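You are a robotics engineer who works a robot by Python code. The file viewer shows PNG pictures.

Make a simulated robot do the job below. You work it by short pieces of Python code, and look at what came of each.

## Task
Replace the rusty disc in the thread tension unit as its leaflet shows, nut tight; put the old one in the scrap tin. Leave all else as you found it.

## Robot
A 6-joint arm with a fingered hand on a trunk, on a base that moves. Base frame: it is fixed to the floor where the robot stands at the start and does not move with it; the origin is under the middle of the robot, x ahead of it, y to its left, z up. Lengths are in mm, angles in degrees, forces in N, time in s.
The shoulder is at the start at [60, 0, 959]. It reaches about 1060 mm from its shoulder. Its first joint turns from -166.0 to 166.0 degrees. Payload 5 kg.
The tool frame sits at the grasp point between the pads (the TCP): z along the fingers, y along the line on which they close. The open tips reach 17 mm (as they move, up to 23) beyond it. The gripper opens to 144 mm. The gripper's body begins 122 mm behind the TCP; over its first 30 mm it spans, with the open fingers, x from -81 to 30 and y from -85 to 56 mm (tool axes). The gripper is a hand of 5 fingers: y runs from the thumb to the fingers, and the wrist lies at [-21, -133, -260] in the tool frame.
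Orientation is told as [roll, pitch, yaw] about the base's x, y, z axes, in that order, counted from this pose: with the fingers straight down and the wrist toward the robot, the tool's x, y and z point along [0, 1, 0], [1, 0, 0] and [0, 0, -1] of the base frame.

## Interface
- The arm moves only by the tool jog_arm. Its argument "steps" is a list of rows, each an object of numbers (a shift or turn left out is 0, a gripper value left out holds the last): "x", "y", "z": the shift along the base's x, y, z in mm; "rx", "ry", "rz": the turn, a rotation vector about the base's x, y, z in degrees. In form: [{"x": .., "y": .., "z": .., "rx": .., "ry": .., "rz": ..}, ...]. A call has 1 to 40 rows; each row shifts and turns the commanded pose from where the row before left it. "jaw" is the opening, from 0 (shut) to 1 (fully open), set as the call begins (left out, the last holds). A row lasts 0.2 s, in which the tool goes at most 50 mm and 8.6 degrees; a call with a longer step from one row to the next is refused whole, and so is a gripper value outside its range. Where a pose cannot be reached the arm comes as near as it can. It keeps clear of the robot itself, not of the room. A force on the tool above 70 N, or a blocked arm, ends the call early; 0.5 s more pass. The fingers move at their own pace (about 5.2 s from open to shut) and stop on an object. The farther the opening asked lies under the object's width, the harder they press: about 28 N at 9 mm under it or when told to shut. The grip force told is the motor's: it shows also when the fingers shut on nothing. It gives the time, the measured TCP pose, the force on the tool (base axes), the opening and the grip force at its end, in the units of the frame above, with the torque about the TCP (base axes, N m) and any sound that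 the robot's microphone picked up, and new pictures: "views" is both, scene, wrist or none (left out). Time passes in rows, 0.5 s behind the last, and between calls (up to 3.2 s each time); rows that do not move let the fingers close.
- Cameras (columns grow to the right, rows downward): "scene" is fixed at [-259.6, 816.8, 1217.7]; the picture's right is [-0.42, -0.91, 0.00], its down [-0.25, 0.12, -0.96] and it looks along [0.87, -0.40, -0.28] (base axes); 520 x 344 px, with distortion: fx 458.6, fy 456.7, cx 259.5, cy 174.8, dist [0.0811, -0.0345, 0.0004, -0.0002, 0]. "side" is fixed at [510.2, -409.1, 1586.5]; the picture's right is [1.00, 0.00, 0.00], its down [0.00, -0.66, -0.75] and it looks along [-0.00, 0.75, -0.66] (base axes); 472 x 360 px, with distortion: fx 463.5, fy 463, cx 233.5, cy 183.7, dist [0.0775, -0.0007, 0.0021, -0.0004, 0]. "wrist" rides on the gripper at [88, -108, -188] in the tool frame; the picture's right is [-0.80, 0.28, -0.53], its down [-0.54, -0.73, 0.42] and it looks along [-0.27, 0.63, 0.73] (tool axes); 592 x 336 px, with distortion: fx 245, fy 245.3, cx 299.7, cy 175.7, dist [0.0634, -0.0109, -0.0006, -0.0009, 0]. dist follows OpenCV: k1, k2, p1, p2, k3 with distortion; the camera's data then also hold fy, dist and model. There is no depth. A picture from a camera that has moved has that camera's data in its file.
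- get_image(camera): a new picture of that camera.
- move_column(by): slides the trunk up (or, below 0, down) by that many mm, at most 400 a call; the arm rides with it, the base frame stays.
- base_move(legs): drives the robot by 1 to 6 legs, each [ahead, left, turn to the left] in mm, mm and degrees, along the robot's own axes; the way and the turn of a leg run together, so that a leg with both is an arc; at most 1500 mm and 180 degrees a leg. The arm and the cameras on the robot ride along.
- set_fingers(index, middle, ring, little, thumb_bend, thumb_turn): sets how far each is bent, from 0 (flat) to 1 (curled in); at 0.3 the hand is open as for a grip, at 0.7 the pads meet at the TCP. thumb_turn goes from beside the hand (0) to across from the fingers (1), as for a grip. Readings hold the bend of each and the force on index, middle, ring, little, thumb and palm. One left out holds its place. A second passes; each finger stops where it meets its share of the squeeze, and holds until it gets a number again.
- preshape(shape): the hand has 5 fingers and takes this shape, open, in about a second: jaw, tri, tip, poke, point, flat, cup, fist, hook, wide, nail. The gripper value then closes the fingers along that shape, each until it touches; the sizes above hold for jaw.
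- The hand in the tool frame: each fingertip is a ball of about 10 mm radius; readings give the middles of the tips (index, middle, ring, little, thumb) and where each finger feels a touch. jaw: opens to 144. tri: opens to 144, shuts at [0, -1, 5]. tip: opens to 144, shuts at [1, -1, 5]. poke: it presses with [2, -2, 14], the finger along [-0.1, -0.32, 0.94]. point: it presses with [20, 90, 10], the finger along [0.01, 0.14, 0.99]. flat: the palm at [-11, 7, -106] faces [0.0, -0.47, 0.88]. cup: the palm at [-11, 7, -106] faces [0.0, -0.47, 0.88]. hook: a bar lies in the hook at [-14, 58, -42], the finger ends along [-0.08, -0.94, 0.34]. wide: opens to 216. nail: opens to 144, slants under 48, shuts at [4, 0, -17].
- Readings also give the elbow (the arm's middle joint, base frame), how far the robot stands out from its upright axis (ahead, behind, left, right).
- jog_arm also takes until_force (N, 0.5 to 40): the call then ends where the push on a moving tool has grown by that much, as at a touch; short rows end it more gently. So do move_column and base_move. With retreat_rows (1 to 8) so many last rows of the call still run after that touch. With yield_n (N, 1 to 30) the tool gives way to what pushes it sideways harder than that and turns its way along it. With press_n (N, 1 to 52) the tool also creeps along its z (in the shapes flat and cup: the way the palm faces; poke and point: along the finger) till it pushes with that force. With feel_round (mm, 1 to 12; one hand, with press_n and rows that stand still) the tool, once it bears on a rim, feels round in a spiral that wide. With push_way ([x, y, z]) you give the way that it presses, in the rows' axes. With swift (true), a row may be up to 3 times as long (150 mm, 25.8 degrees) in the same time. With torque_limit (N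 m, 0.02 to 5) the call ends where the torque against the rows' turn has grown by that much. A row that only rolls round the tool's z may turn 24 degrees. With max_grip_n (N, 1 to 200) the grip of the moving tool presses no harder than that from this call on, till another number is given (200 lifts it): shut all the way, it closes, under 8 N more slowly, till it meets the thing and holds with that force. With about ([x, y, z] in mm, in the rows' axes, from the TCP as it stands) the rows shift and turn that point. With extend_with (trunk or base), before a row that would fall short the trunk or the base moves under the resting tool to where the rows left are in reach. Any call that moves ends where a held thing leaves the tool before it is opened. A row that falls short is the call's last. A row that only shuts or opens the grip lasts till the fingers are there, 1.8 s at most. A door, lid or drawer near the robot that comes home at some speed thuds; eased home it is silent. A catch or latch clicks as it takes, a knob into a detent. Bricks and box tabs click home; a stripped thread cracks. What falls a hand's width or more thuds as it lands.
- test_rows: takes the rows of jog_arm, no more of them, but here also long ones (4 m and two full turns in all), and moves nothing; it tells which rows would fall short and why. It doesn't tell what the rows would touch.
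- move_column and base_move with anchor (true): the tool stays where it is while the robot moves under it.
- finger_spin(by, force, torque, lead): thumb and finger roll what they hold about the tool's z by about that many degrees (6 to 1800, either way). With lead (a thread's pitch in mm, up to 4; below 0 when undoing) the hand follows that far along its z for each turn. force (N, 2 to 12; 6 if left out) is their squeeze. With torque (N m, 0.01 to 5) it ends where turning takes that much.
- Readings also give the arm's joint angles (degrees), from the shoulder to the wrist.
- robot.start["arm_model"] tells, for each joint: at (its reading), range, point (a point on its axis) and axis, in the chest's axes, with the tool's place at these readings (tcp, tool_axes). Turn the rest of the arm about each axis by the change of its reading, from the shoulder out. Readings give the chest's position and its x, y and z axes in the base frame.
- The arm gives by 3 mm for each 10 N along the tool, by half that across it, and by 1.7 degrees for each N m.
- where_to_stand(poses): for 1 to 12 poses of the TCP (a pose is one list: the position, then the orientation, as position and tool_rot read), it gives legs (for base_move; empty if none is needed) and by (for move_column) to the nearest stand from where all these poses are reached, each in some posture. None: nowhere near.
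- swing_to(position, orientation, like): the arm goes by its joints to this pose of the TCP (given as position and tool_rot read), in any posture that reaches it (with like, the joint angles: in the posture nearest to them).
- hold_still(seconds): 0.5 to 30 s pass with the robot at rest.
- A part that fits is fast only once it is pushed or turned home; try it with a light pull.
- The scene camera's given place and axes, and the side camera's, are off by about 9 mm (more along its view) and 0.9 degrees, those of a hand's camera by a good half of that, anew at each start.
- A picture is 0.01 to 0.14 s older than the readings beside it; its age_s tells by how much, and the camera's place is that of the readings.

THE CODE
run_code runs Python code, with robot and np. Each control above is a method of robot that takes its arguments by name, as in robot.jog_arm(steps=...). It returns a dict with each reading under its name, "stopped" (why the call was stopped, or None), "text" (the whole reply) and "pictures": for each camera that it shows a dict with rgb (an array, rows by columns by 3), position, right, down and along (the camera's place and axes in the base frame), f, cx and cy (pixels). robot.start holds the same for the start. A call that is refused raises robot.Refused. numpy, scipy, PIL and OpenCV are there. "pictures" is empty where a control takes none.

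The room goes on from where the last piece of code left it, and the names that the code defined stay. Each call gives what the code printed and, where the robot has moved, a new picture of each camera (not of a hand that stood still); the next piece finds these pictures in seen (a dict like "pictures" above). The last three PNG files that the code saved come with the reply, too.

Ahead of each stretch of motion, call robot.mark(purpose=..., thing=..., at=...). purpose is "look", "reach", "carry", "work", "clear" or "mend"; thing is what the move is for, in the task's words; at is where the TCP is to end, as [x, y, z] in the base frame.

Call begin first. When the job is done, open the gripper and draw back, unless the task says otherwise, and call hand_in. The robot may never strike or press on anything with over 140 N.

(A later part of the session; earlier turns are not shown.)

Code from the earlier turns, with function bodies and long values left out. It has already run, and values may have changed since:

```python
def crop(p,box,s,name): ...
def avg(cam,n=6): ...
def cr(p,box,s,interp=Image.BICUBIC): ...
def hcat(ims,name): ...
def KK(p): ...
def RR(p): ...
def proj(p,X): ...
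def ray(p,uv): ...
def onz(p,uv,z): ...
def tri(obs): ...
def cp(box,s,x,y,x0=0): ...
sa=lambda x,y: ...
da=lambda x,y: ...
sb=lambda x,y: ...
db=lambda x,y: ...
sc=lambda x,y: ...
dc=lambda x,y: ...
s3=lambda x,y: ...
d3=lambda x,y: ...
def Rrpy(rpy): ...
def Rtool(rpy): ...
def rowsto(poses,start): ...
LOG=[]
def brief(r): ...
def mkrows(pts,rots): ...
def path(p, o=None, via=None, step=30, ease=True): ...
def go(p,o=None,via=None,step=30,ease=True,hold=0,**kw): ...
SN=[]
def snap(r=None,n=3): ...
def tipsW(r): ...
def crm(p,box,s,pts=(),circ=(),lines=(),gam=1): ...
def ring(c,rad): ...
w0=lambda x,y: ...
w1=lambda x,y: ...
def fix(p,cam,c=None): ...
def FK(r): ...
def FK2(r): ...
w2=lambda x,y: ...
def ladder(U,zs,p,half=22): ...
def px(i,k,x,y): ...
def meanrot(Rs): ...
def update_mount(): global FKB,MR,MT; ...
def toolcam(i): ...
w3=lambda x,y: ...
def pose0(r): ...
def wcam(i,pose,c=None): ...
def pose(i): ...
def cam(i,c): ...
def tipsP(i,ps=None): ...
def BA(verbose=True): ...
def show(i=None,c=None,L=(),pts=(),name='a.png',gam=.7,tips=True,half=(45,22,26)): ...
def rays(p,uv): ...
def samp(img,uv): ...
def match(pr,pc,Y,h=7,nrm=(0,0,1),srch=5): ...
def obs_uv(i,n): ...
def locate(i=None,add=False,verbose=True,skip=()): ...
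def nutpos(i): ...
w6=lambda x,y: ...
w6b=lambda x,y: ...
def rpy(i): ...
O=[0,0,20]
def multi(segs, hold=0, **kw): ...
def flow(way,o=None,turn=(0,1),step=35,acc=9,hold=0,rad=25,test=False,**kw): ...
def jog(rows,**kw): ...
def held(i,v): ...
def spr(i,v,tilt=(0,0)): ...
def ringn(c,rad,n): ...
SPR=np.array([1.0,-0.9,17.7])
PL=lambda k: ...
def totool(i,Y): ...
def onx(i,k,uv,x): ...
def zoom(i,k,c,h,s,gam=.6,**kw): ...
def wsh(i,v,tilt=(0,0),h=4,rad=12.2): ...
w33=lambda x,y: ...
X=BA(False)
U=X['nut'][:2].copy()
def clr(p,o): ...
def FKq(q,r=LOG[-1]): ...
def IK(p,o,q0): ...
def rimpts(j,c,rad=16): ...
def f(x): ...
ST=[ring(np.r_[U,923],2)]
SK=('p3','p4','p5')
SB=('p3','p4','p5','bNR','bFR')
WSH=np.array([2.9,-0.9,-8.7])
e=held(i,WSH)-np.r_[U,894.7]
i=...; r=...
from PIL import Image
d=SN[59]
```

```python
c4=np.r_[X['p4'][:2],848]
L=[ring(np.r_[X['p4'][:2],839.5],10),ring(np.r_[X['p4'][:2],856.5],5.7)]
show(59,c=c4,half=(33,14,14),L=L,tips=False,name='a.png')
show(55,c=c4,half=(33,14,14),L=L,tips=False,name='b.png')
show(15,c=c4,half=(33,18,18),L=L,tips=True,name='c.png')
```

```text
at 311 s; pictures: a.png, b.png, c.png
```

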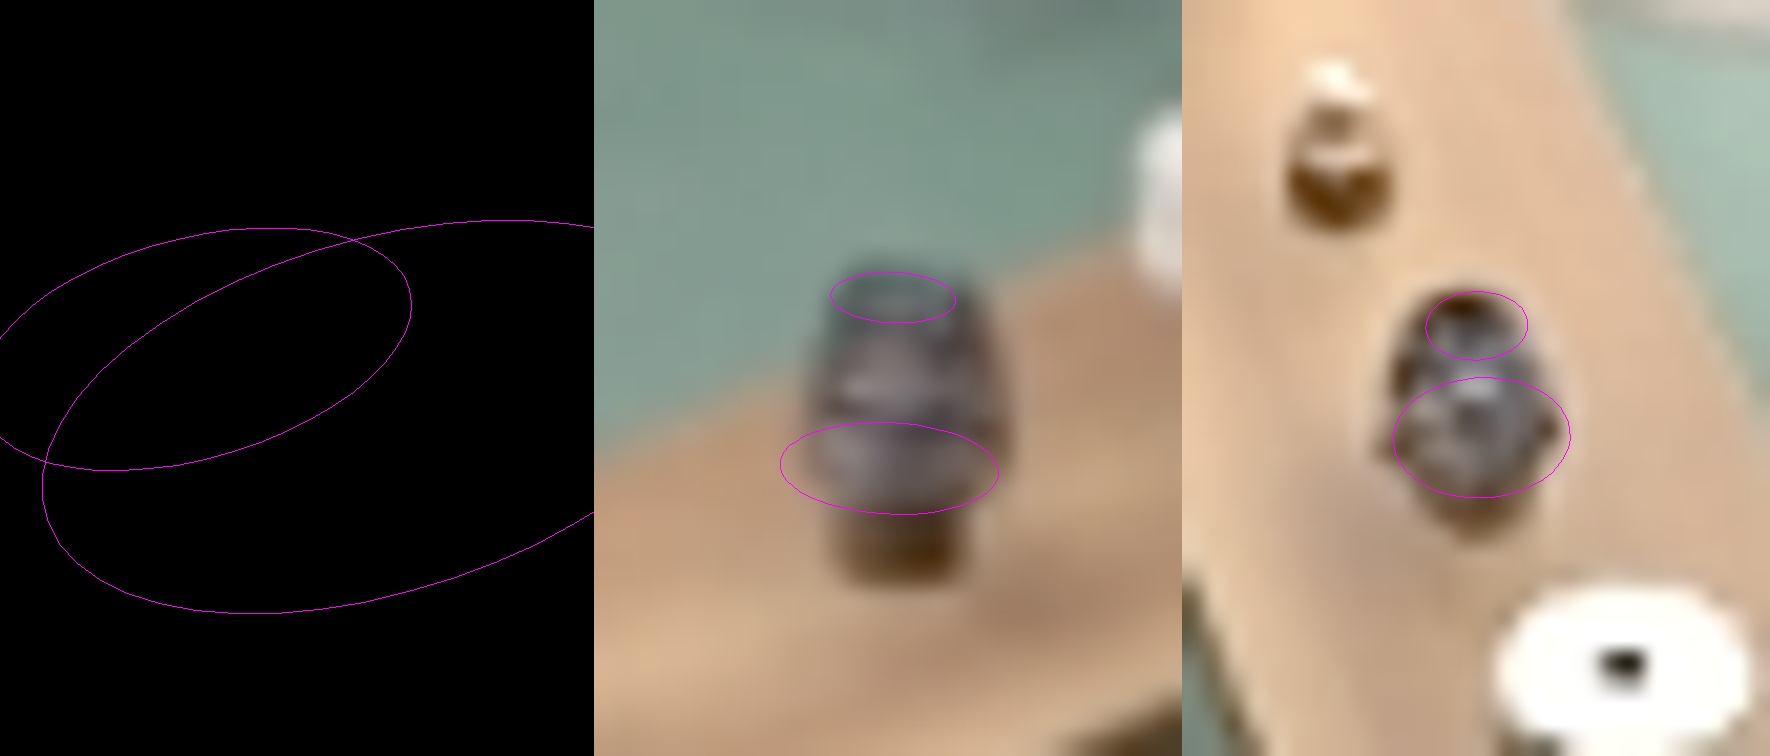

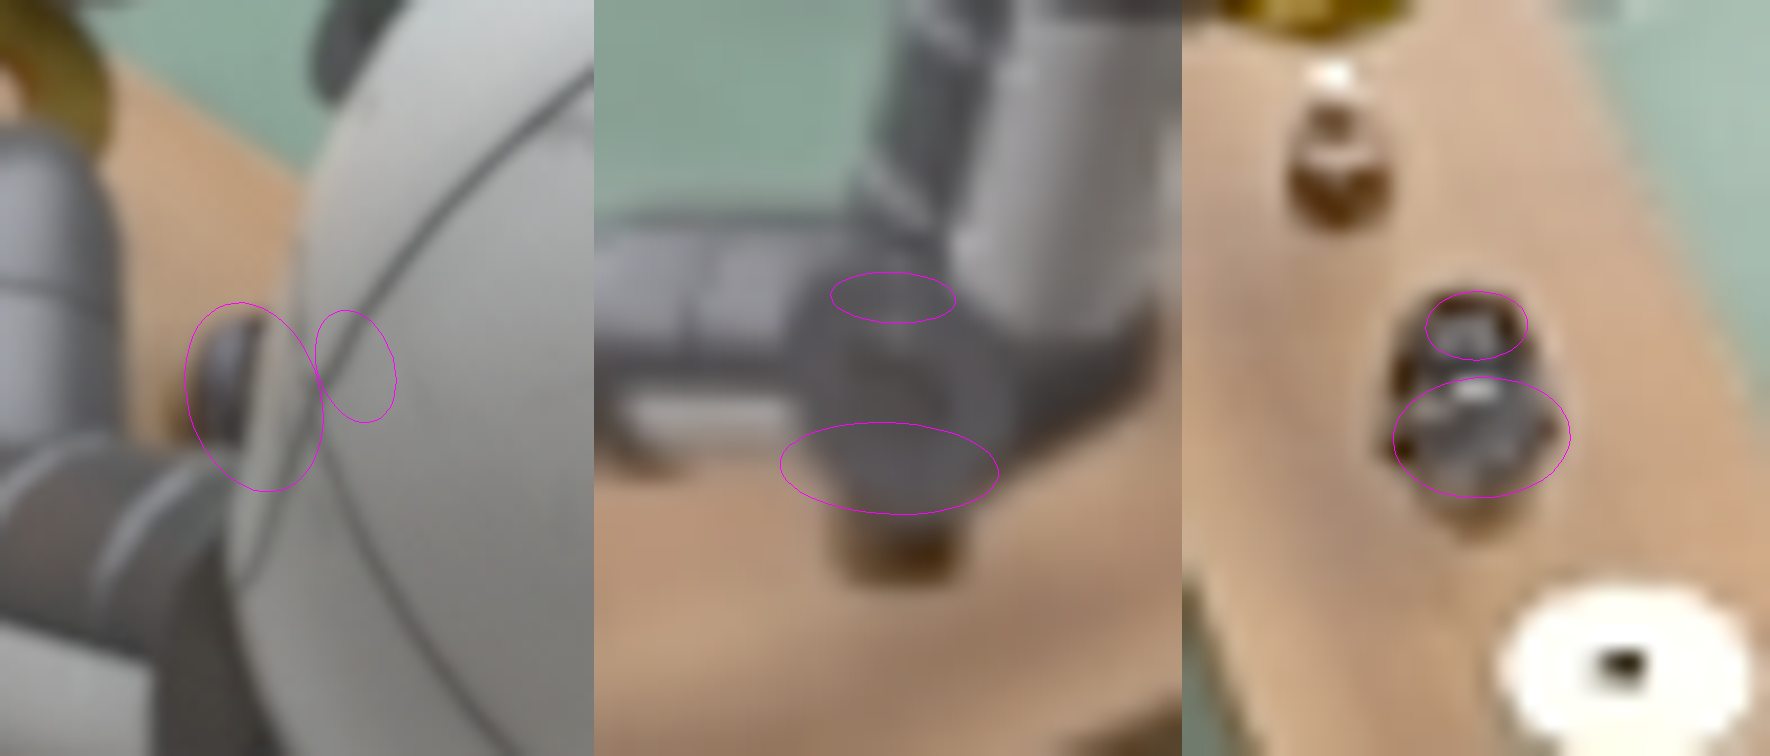

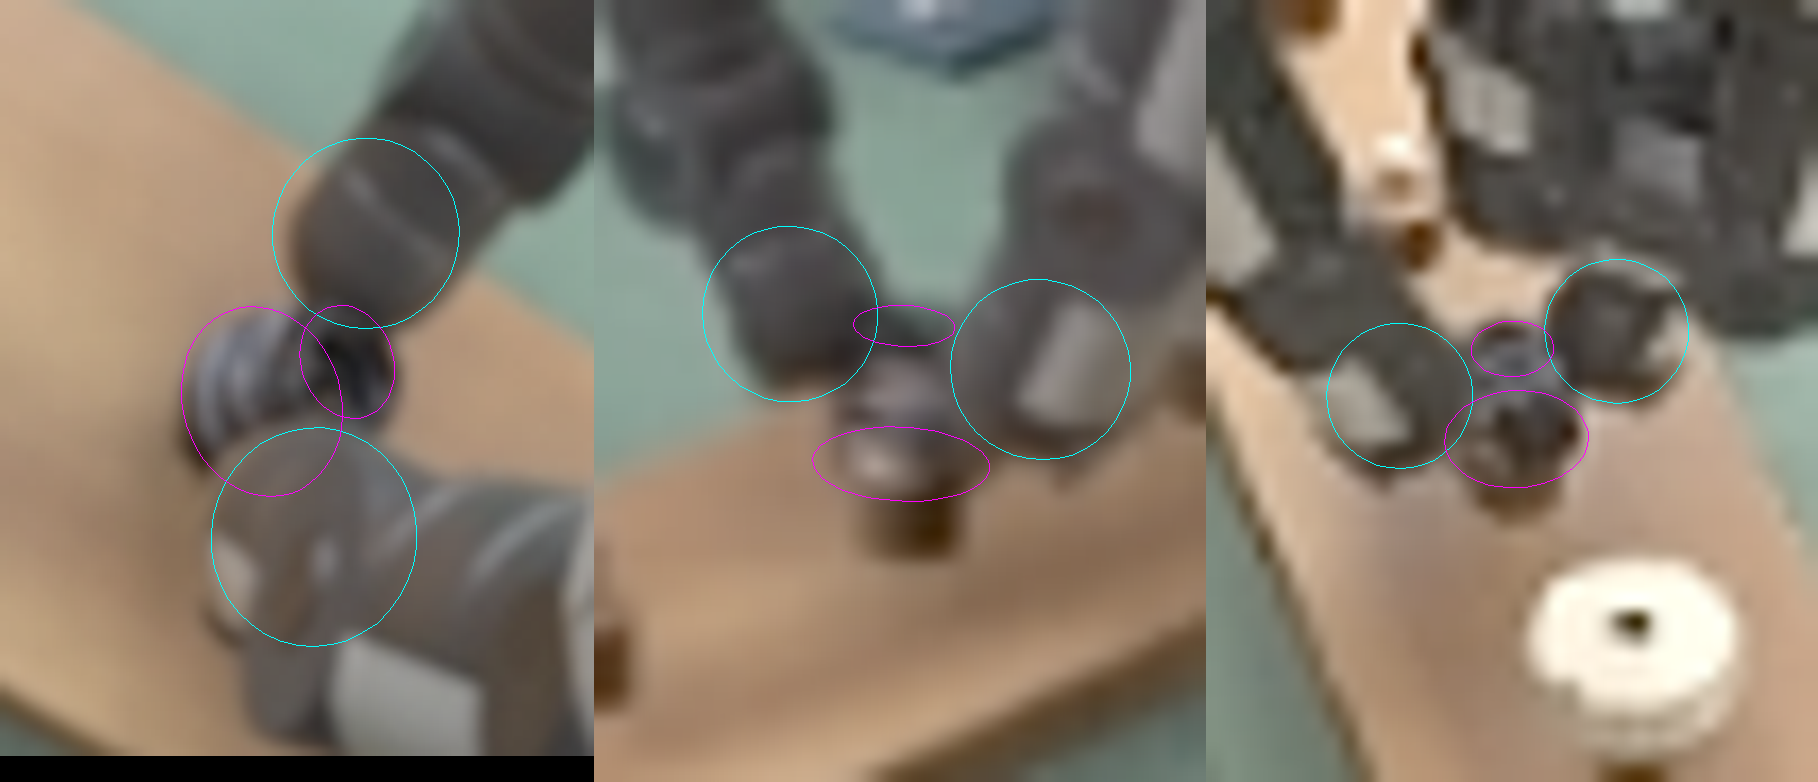

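```python
for i in [10,11,15,16,17,52,53,59]:
    print(i,SN[i]['r']['gripper_width'],SN[i]['r']['fingertips'])
show(15,c=np.r_[463,365,860],half=(60,40,40),L=L,tips=True,name='c.png')
show(12,half=(33,18,18),L=spr(12,SPR)+[ST],tips=True,name='a.png')
show(11,half=(33,18,18),L=[ring(np.r_[U,895],10),ST],tips=True,name='b.png')
```

```text
10 35.8 [[1.2, 26.3, 4.9], [-12.3, -5.2, -67.2], [-34.4, -9.8, -78.0], [-51.0, -11.3, -86.9], [0.1, -28.5, 4.3]]
11 16.8 [[2.7, 17.0, 6.2], [-13.5, -5.0, -72.9], [-34.6, -9.7, -83.8], [-51.2, -11.7, -92.2], [2.1, -19.9, 3.7]]
15 18.3 [[2.7, 15.6, 5.0], [-11.9, -3.6, -82.2], [-36.0, -7.0, -90.7], [-51.8, -8.9, -99.4], [-1.8, -17.3, 2.9]]
16 36.5 [[0.8, 28.5, 5.8], [-11.8, -5.9, -67.0], [-35.0, -10.1, -77.7], [-52.8, -11.9, -88.3], [-1.6, -28.3, 3.7]]
17 31.2 [[0.2, 26.5, 6.1], [-12.2, -5.2, -66.9], [-34.7, -9.7, -78.8], [-52.8, -11.9, -88.3], [0.6, -27.2, 3.8]]
52 36.5 [[3.3, 29.4, -15.9], [-12.0, -5.0, -67.0], [-35.1, -10.0, -79.5], [-52.0, -11.7, -87.5], [3.8, -28.9, -18.8]]
53 26.7 [[3.1, 22.4, -15.8], [-12.4, -6.4, -67.4], [-35.1, -10.0, -79.5], [-52.1, -11.5, -88.3], [3.1, -24.0, -17.7]]
59 32.7 [[2.3, 27.1, -15.5], [-12.4, -5.3, -68.6], [-35.4, -10.0, -79.3], [-52.2, -10.5, -87.5], [2.9, -28.3, -17.5]]
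Traceback (most recent call last):
  File "code78", line 4, in <module>
    show(12,half=(33,18,18),L=spr(12,SPR)+[ST],tips=True,name='a.png')
    ~~~~^^^^^^^^^^^^^^^^^^^^^^^^^^^^^^^^^^^^^^^^^^^^^^^^^^^^^^^^^^^^^^
  File "code14", line 58, in show
    ims.append(crm(p,box,s,pts=pts,circ=C,lines=L,gam=gam)); BOX[k]=(box,s,x0); x0+=ims[-1].width
               ~~~^^^^^^^^^^^^^^^^^^^^^^^^^^^^^^^^^^^^^^^^
  File "code7", line 15, in crm
    for Ln in lines: dr.line([T(u) for u in proj(p,Ln)],fill=(255,0,255))
                              ~^^^
  File "code7", line 9, in <lambda>
    T=lambda uv:((uv[0]+.5-box[0])*s,(uv[1]+.5-box[1])*s)
                  ~~^^^
IndexError: invalid index to scalar variable.
at 311 s; pictures: c.png
```

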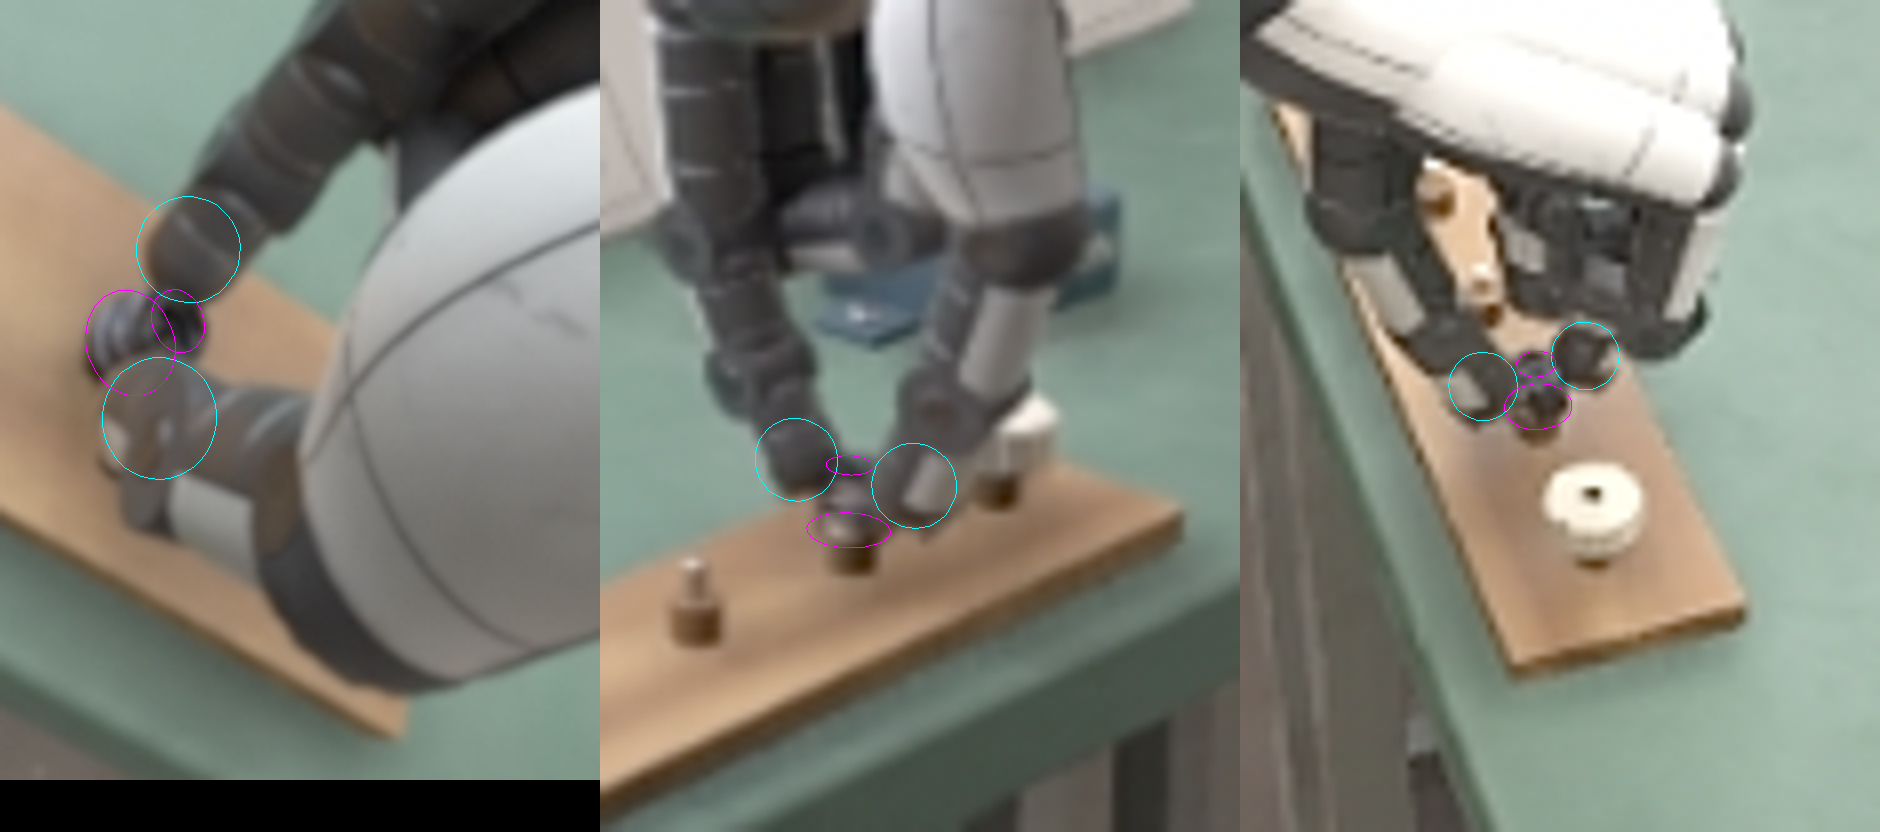

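```python
tgt=[454.5,390.7,872]
robot.mark(purpose='reach',thing='spring',at=[454.5,390.7,854])
r=robot.preshape(shape='tip'); LOG.append(r); brief(r)
r=flow([[626,251,965],[470,380,925],[454.5,390.7,895],tgt],O,turn=(.2,.9),jaw=.25,hold=2,rad=22)
snap(r); locate(skip=SB)
Sp=np.array([453.4,390.8])
L=[ring(np.r_[Sp,839.5],10),ring(np.r_[Sp,856.5],5.7)]
show(c=np.r_[Sp,855],half=(45,22,22),L=L,name='a.png')
show(c=np.r_[U,900],half=(33,14,14),L=ST,tips=False,name='b.png')
```

```text
t 311.5 pos [625.4, 251.2, 885.9] rot [-0.7, -2.5, 20.2] F [-0.6, 0.1, 0.6] T [-0.02, -0.01, 0.03] w 135.9 gf 0.0 stop None
  tips [-0.2, 77.1, 4.8] [0.8, -82.1, 2.9] ff [0.1, 0.0, 0.0, 0.0, 0.0, 0.0]
13 rows; every row is in reach
t 314.9 pos [451.9, 391.4, 871.9] rot [-0.4, -0.2, 20.1] F [-0.2, -0.3, 0.4] T [0.02, 0.02, 0.04] w 36.1 gf 0.0 stop None
  tips [0.0, 26.5, 6.2] [-0.9, -29.4, 4.6] ff [0.0, 0.0, 0.0, 0.1, 0.0, 0.0]
   mean force [0.4, 0.08, -0.13]
   joints allow a turn about the tool's z of [200.0, -10.0]
snap 60
loc 60 [452.85 390.84 872.58] rpy [-0.38 -0.2  20.04] corr [ 0.67 -0.39 -0.15 -0.04 -0.02 -0.09] {'bFL': [0.1, 0.0], 'yel': [-0.0, -0.0]} mid [451.67 389.89 867.18]
at 315 s; pictures: scene, wrist, side, a.png, b.png
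```

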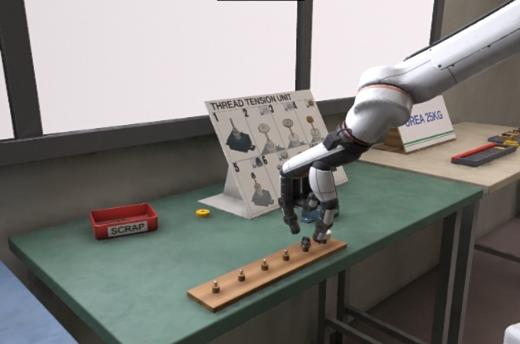

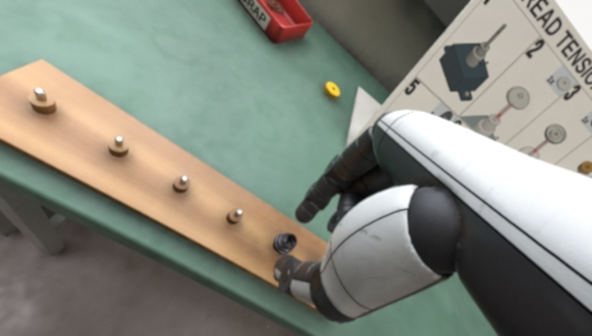

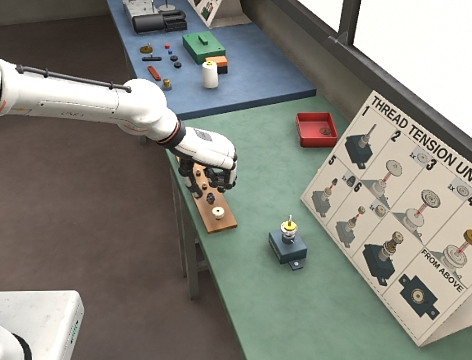

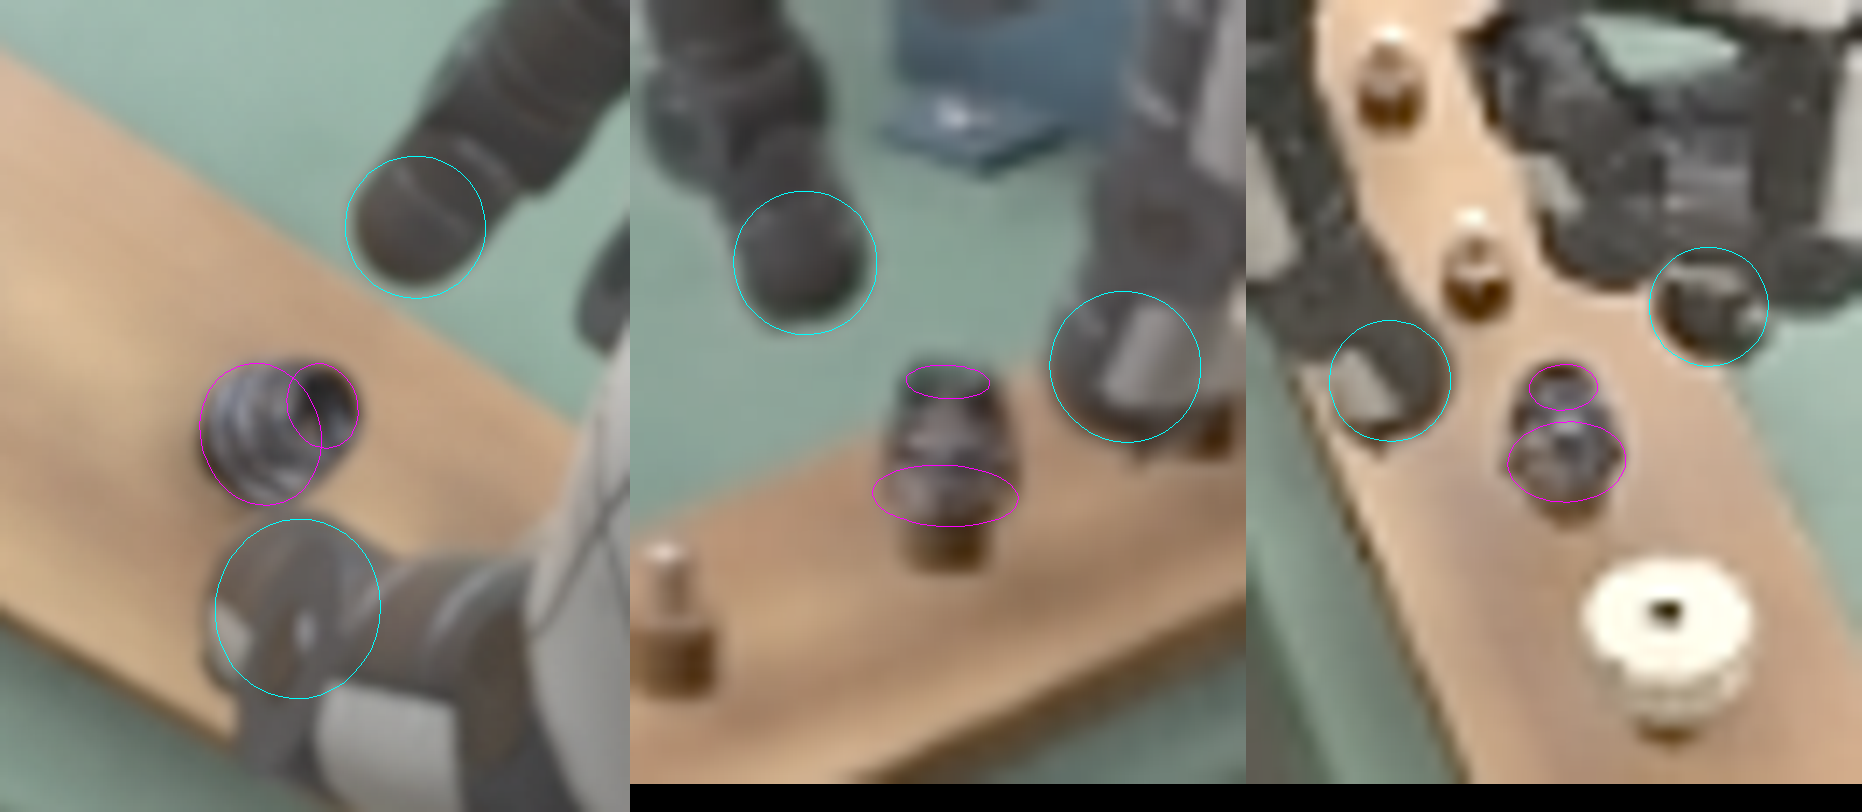

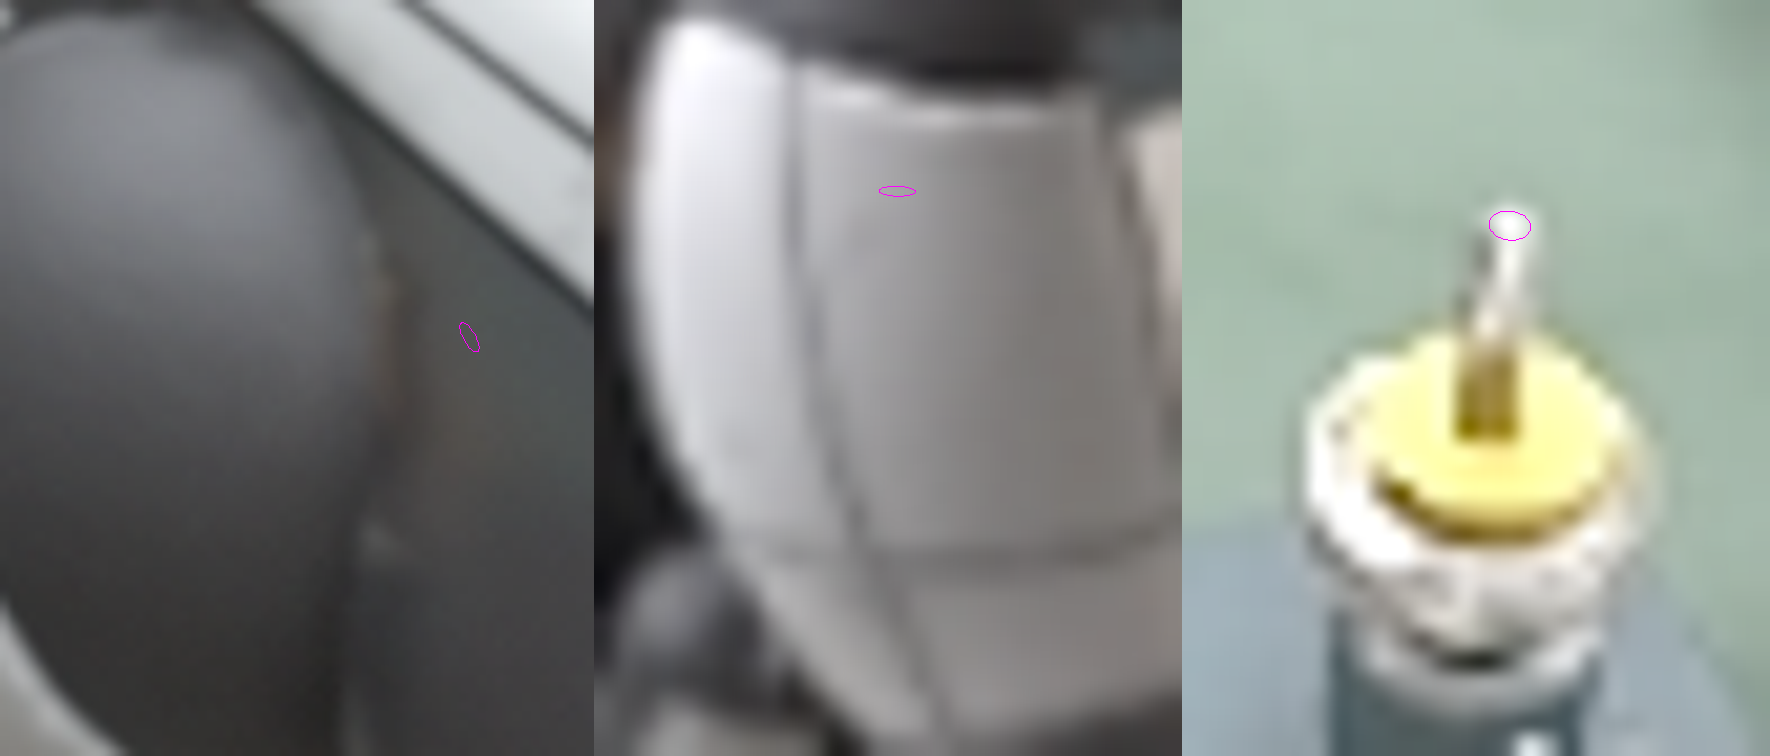

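```python
robot.mark(purpose='reach',thing='spring',at=[454.3,390.7,853.5])
r=go([454.0,390.8,853.7],O,step=7,hold=0,jaw=.2)
snap(r); locate(skip=('p4','p5','bNR','bFR'))
show(c=np.r_[Sp,850],half=(33,18,18),L=L,name='a.png')
```

```text
t 316.2 pos [453.8, 390.1, 853.0] rot [-0.4, -0.1, 20.1] F [0.1, -0.5, 0.6] T [0.0, -0.03, -0.02] w 29.3 gf 0.1 stop None
  tips [2.9, 21.6, 4.9] [0.5, -23.0, 4.7] ff [0.0, 0.0, 0.0, 0.0, 0.0, 0.0]
   joints allow a turn about the tool's z of [200.0, -10.0]
snap 61
loc 61 [453.55 390.12 853.05] rpy [-0.4 -0.1 20.1] corr [ 0.17 -0.23 -0.46 -0.06  0.02  0.  ] {'bFL': [0.1, 0.1], 'yel': [-0.2, 0.0]} mid [452.33 391.44 848.23]
at 316 s; pictures: scene, wrist, side, a.png
```

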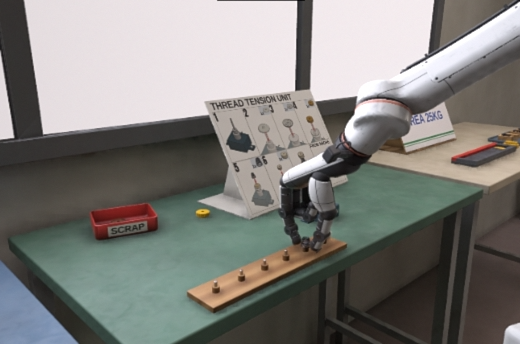

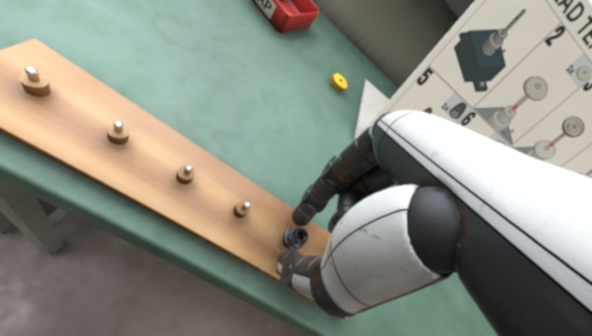

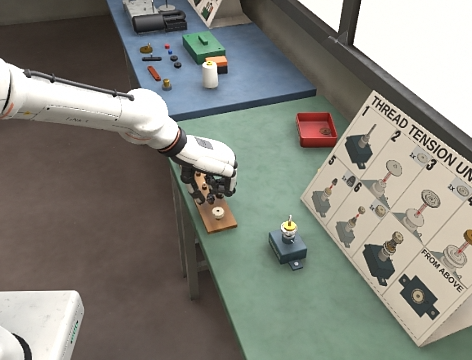

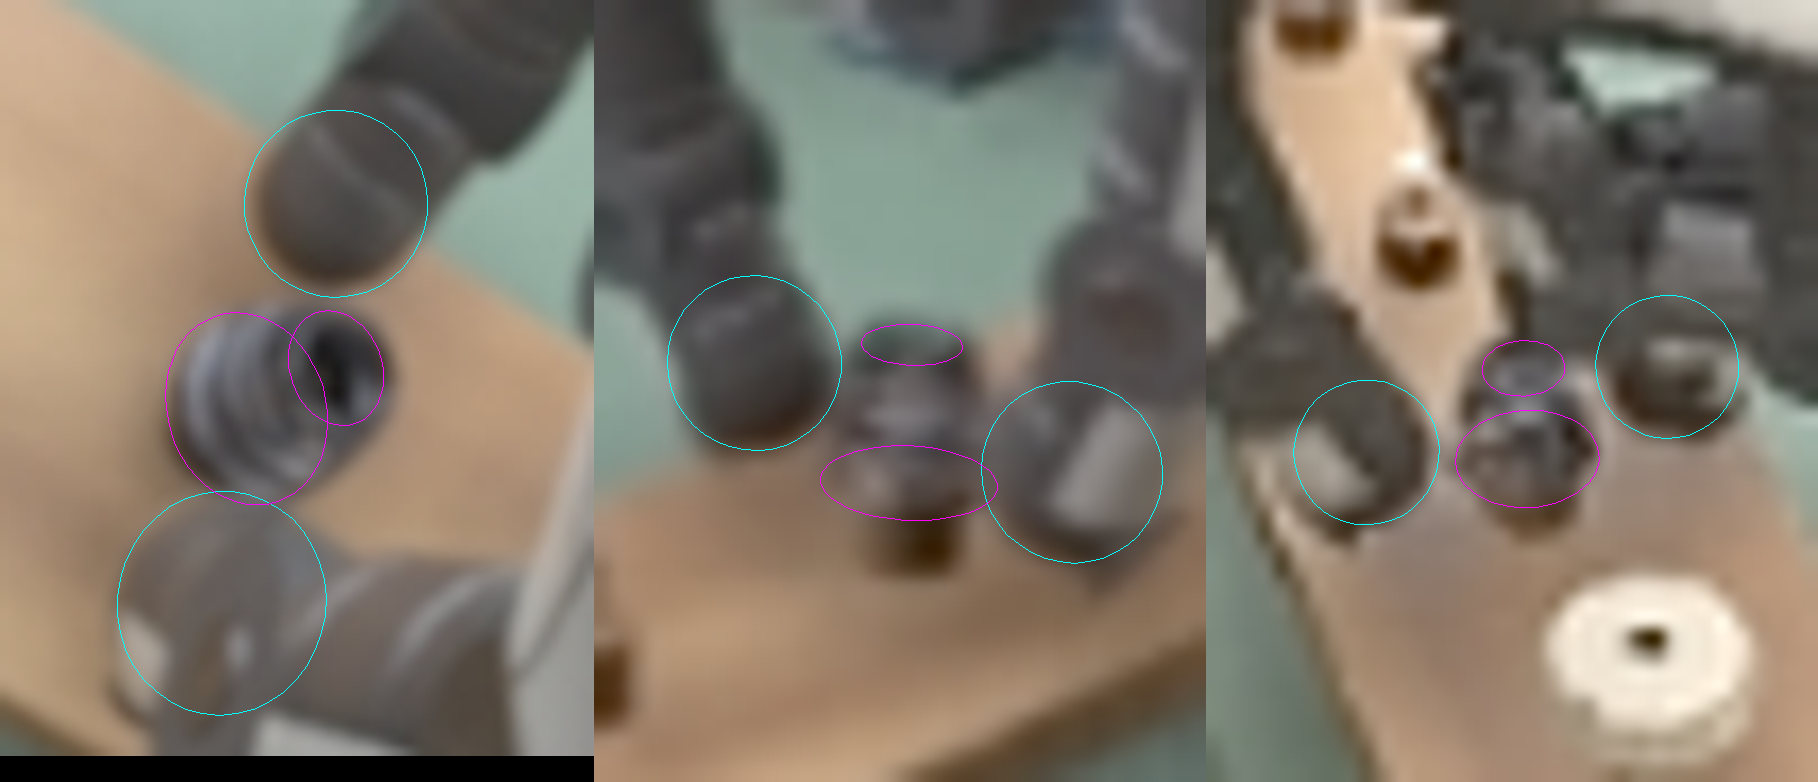

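```python
r=jog([(0,0,0)],jaw=0,max_grip_n=5)
snap(r); locate(skip=('p4','p5','bNR','bFR'))
show(c=np.r_[Sp,850],half=(33,18,18),L=L,name='a.png')
```

```text
t 317.5 pos [453.8, 390.2, 853.3] rot [-0.4, -0.2, 20.1] F [-0.2, -0.1, -0.1] T [-0.01, 0.02, 0.02] w 16.5 gf 4.9 stop None
  tips [2.3, 17.1, 6.7] [-0.5, -18.4, 3.8] ff [4.5, 0.1, 0.0, 0.0, 4.5, 0.1]
   mean force [0.19, -0.18, 0.15]
   touch [[0.7, 10.6, 5.0], None, None, None, [0.6, -8.8, 4.2]]
   joints allow a turn about the tool's z of [200.0, -10.0]
snap 62
loc 62 [453.59 390.21 853.31] rpy [-0.38 -0.16 20.08] corr [ 0.2  -0.18 -0.32 -0.04  0.02 -0.02] {'bFL': [0.1, 0.0], 'yel': [-0.1, 0.0]} mid [452.7  390.8  848.05]
at 317 s; pictures: scene, wrist, side, a.png
```

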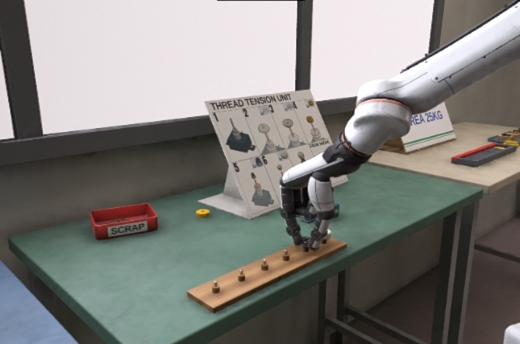

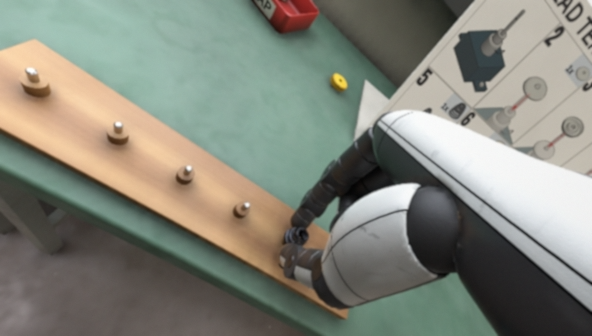

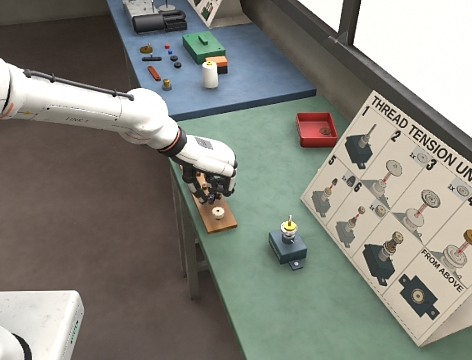

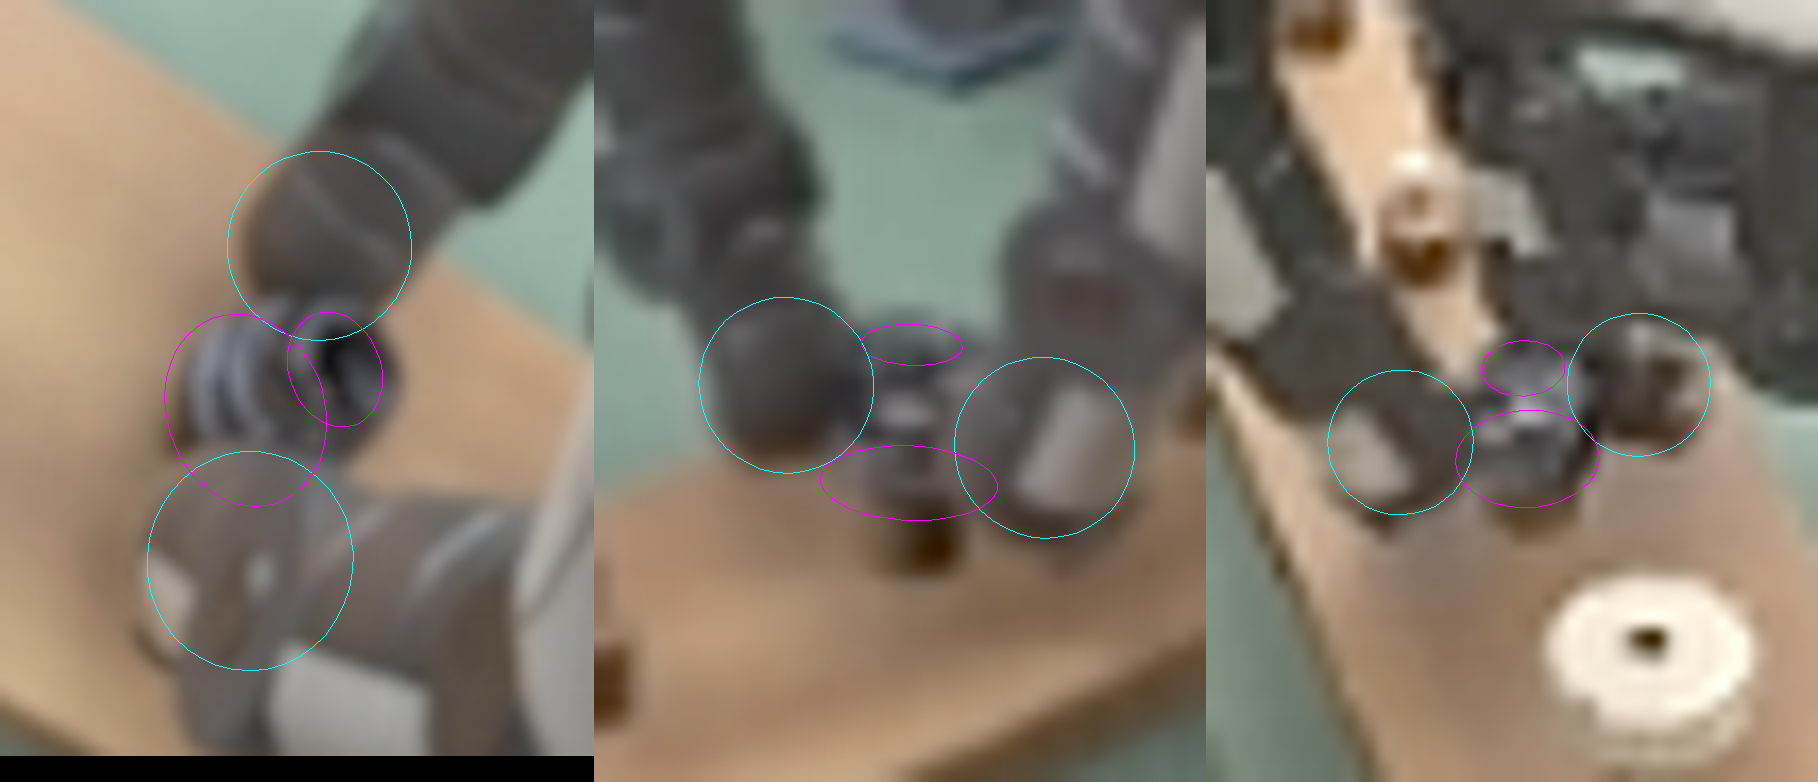

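```python
SPR2=totool(62,np.r_[453.5,390.2,839.5]); print(SPR2)
robot.mark(purpose='carry',thing='spring',at=[623.3,253.1,910])
r=jog([(0,0,2),(0,0,4),(0,0,6),(0,0,7),(0,0,5)])
snap(r); locate(skip=('p4','p5','bNR','bFR'))
show(half=(33,18,18),L=spr(63,SPR2),name='a.png')
```

```text
[ 0.12 -0.13 13.8 ]
t 319.0 pos [454.7, 390.7, 876.5] rot [-0.4, -0.2, 20.1] F [-0.1, 0.1, 0.7] T [-0.02, 0.01, 0.0] w 14.7 gf 5.1 stop None
  tips [0.7, 17.2, 6.5] [-0.5, -18.4, 3.8] ff [4.6, 0.1, 0.0, 0.1, 4.6, 0.0]
   touch [[0.9, 8.9, 6.5], None, None, None, [-0.4, -9.2, 4.4]]
   joints allow a turn about the tool's z of [200.0, -10.0]
snap 63
loc 63 [454.51 389.56 877.29] rpy [-0.31 -0.13 20.17] corr [ 0.23 -0.76 -0.21  0.03  0.1   0.07] {'p1': [0.6, 0.3], 'bFL': [-0.3, -0.2], 'yel': [-0.3, 0.2]} mid [453.93 389.42 872.14]
at 319 s; pictures: scene, wrist, side, a.png
```

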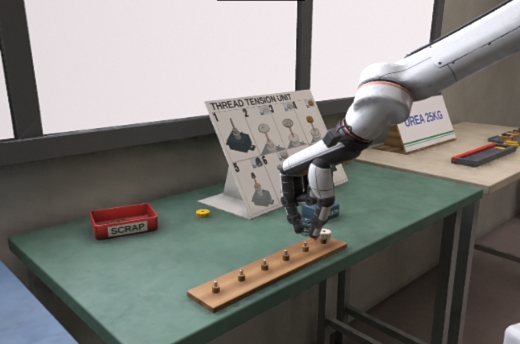

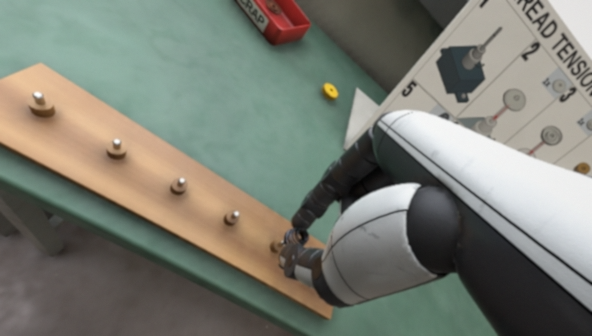

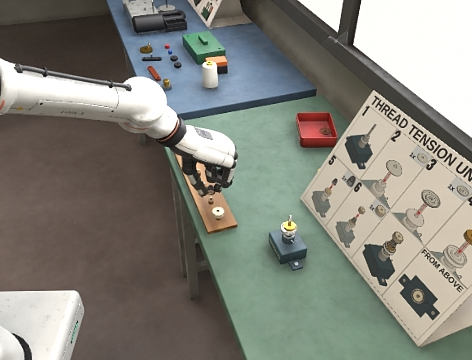

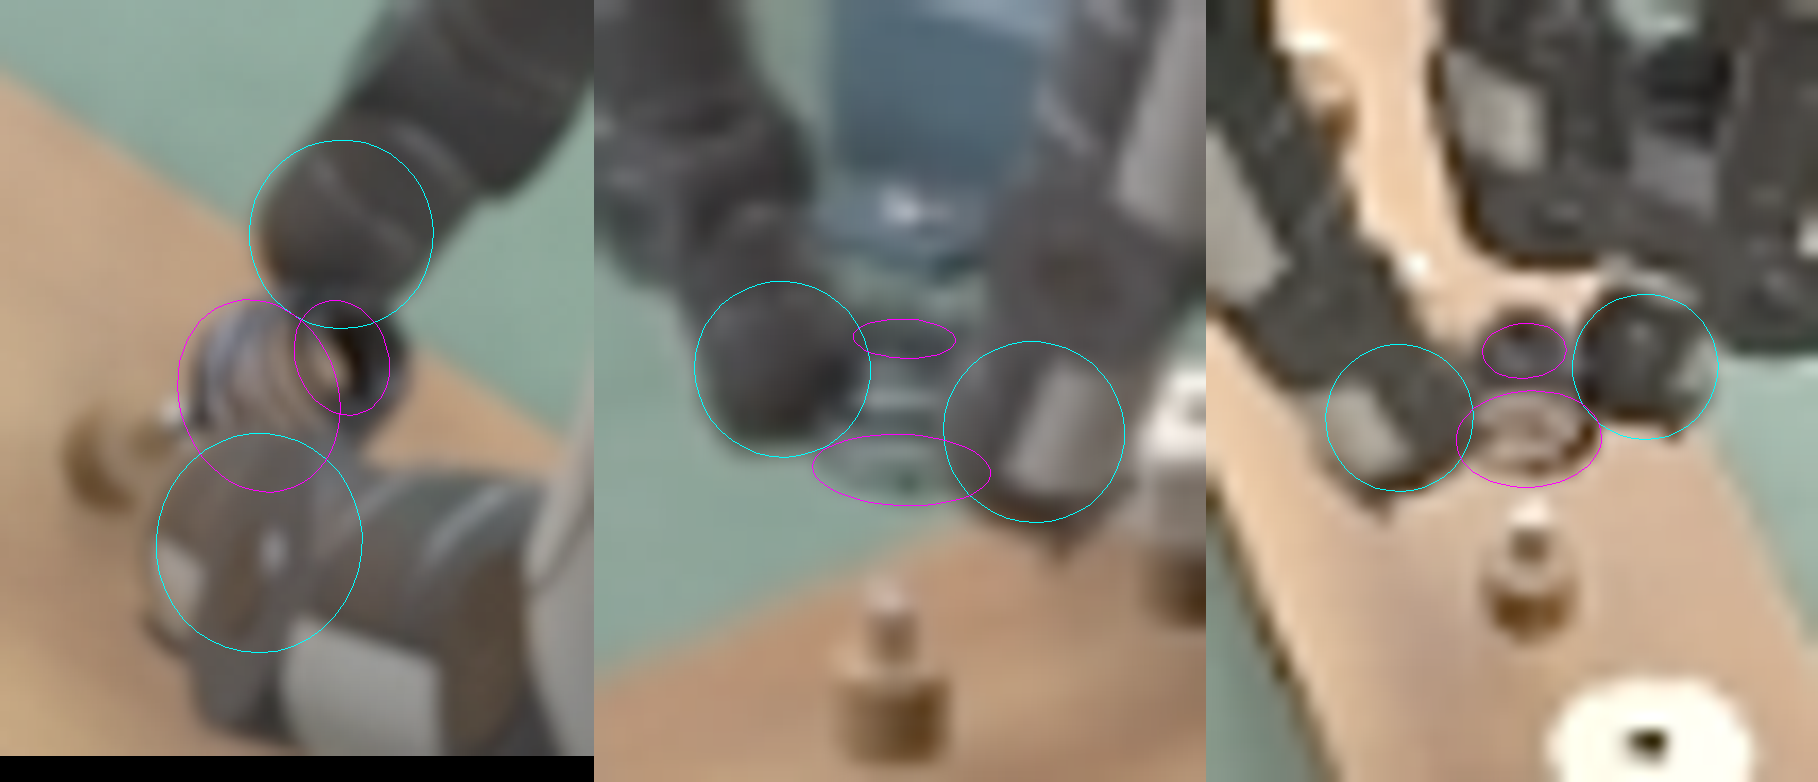

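```python
r=flow([[470,377,930],[590,280,968],[622.9,253.0,968],[622.9,253.0,944]],O,hold=1,rad=22)
snap(r); locate(skip=SK)
print(held(64,SPR2)-np.r_[U,923.5])
show(c=np.r_[U,930],half=(33,18,18),L=spr(64,SPR2)+ST,name='a.png')
```

```text
11 rows; every row is in reach
t 321.7 pos [622.7, 252.8, 945.0] rot [-0.3, 0.0, 20.1] F [0.2, -0.9, -0.2] T [0.0, 0.02, -0.01] w 15.6 gf 5.4 stop None
  tips [0.7, 17.2, 6.5] [-2.2, -17.7, 4.4] ff [4.7, 0.1, 0.1, 0.0, 4.6, 0.0]
   touch [[-0.4, 10.1, 5.3], None, None, None, [-0.7, -8.9, 4.7]]
   joints allow a turn about the tool's z of [120.0, -110.0]
snap 64
loc 64 [624.04 253.12 943.81] rpy [-0.27 -0.09 20.04] corr [ 1.07  0.38 -0.71 -0.   -0.05 -0.01] {'bFR': [0.2, -0.3], 'yel': [-0.1, -0.1], 'leafBL': [-0.0, 0.2], 'scr': [-0.2, 0.2]} mid [624.08 252.31 938.37]
[1.19 0.1  6.51]
at 322 s; pictures: scene, wrist, side, a.png
```

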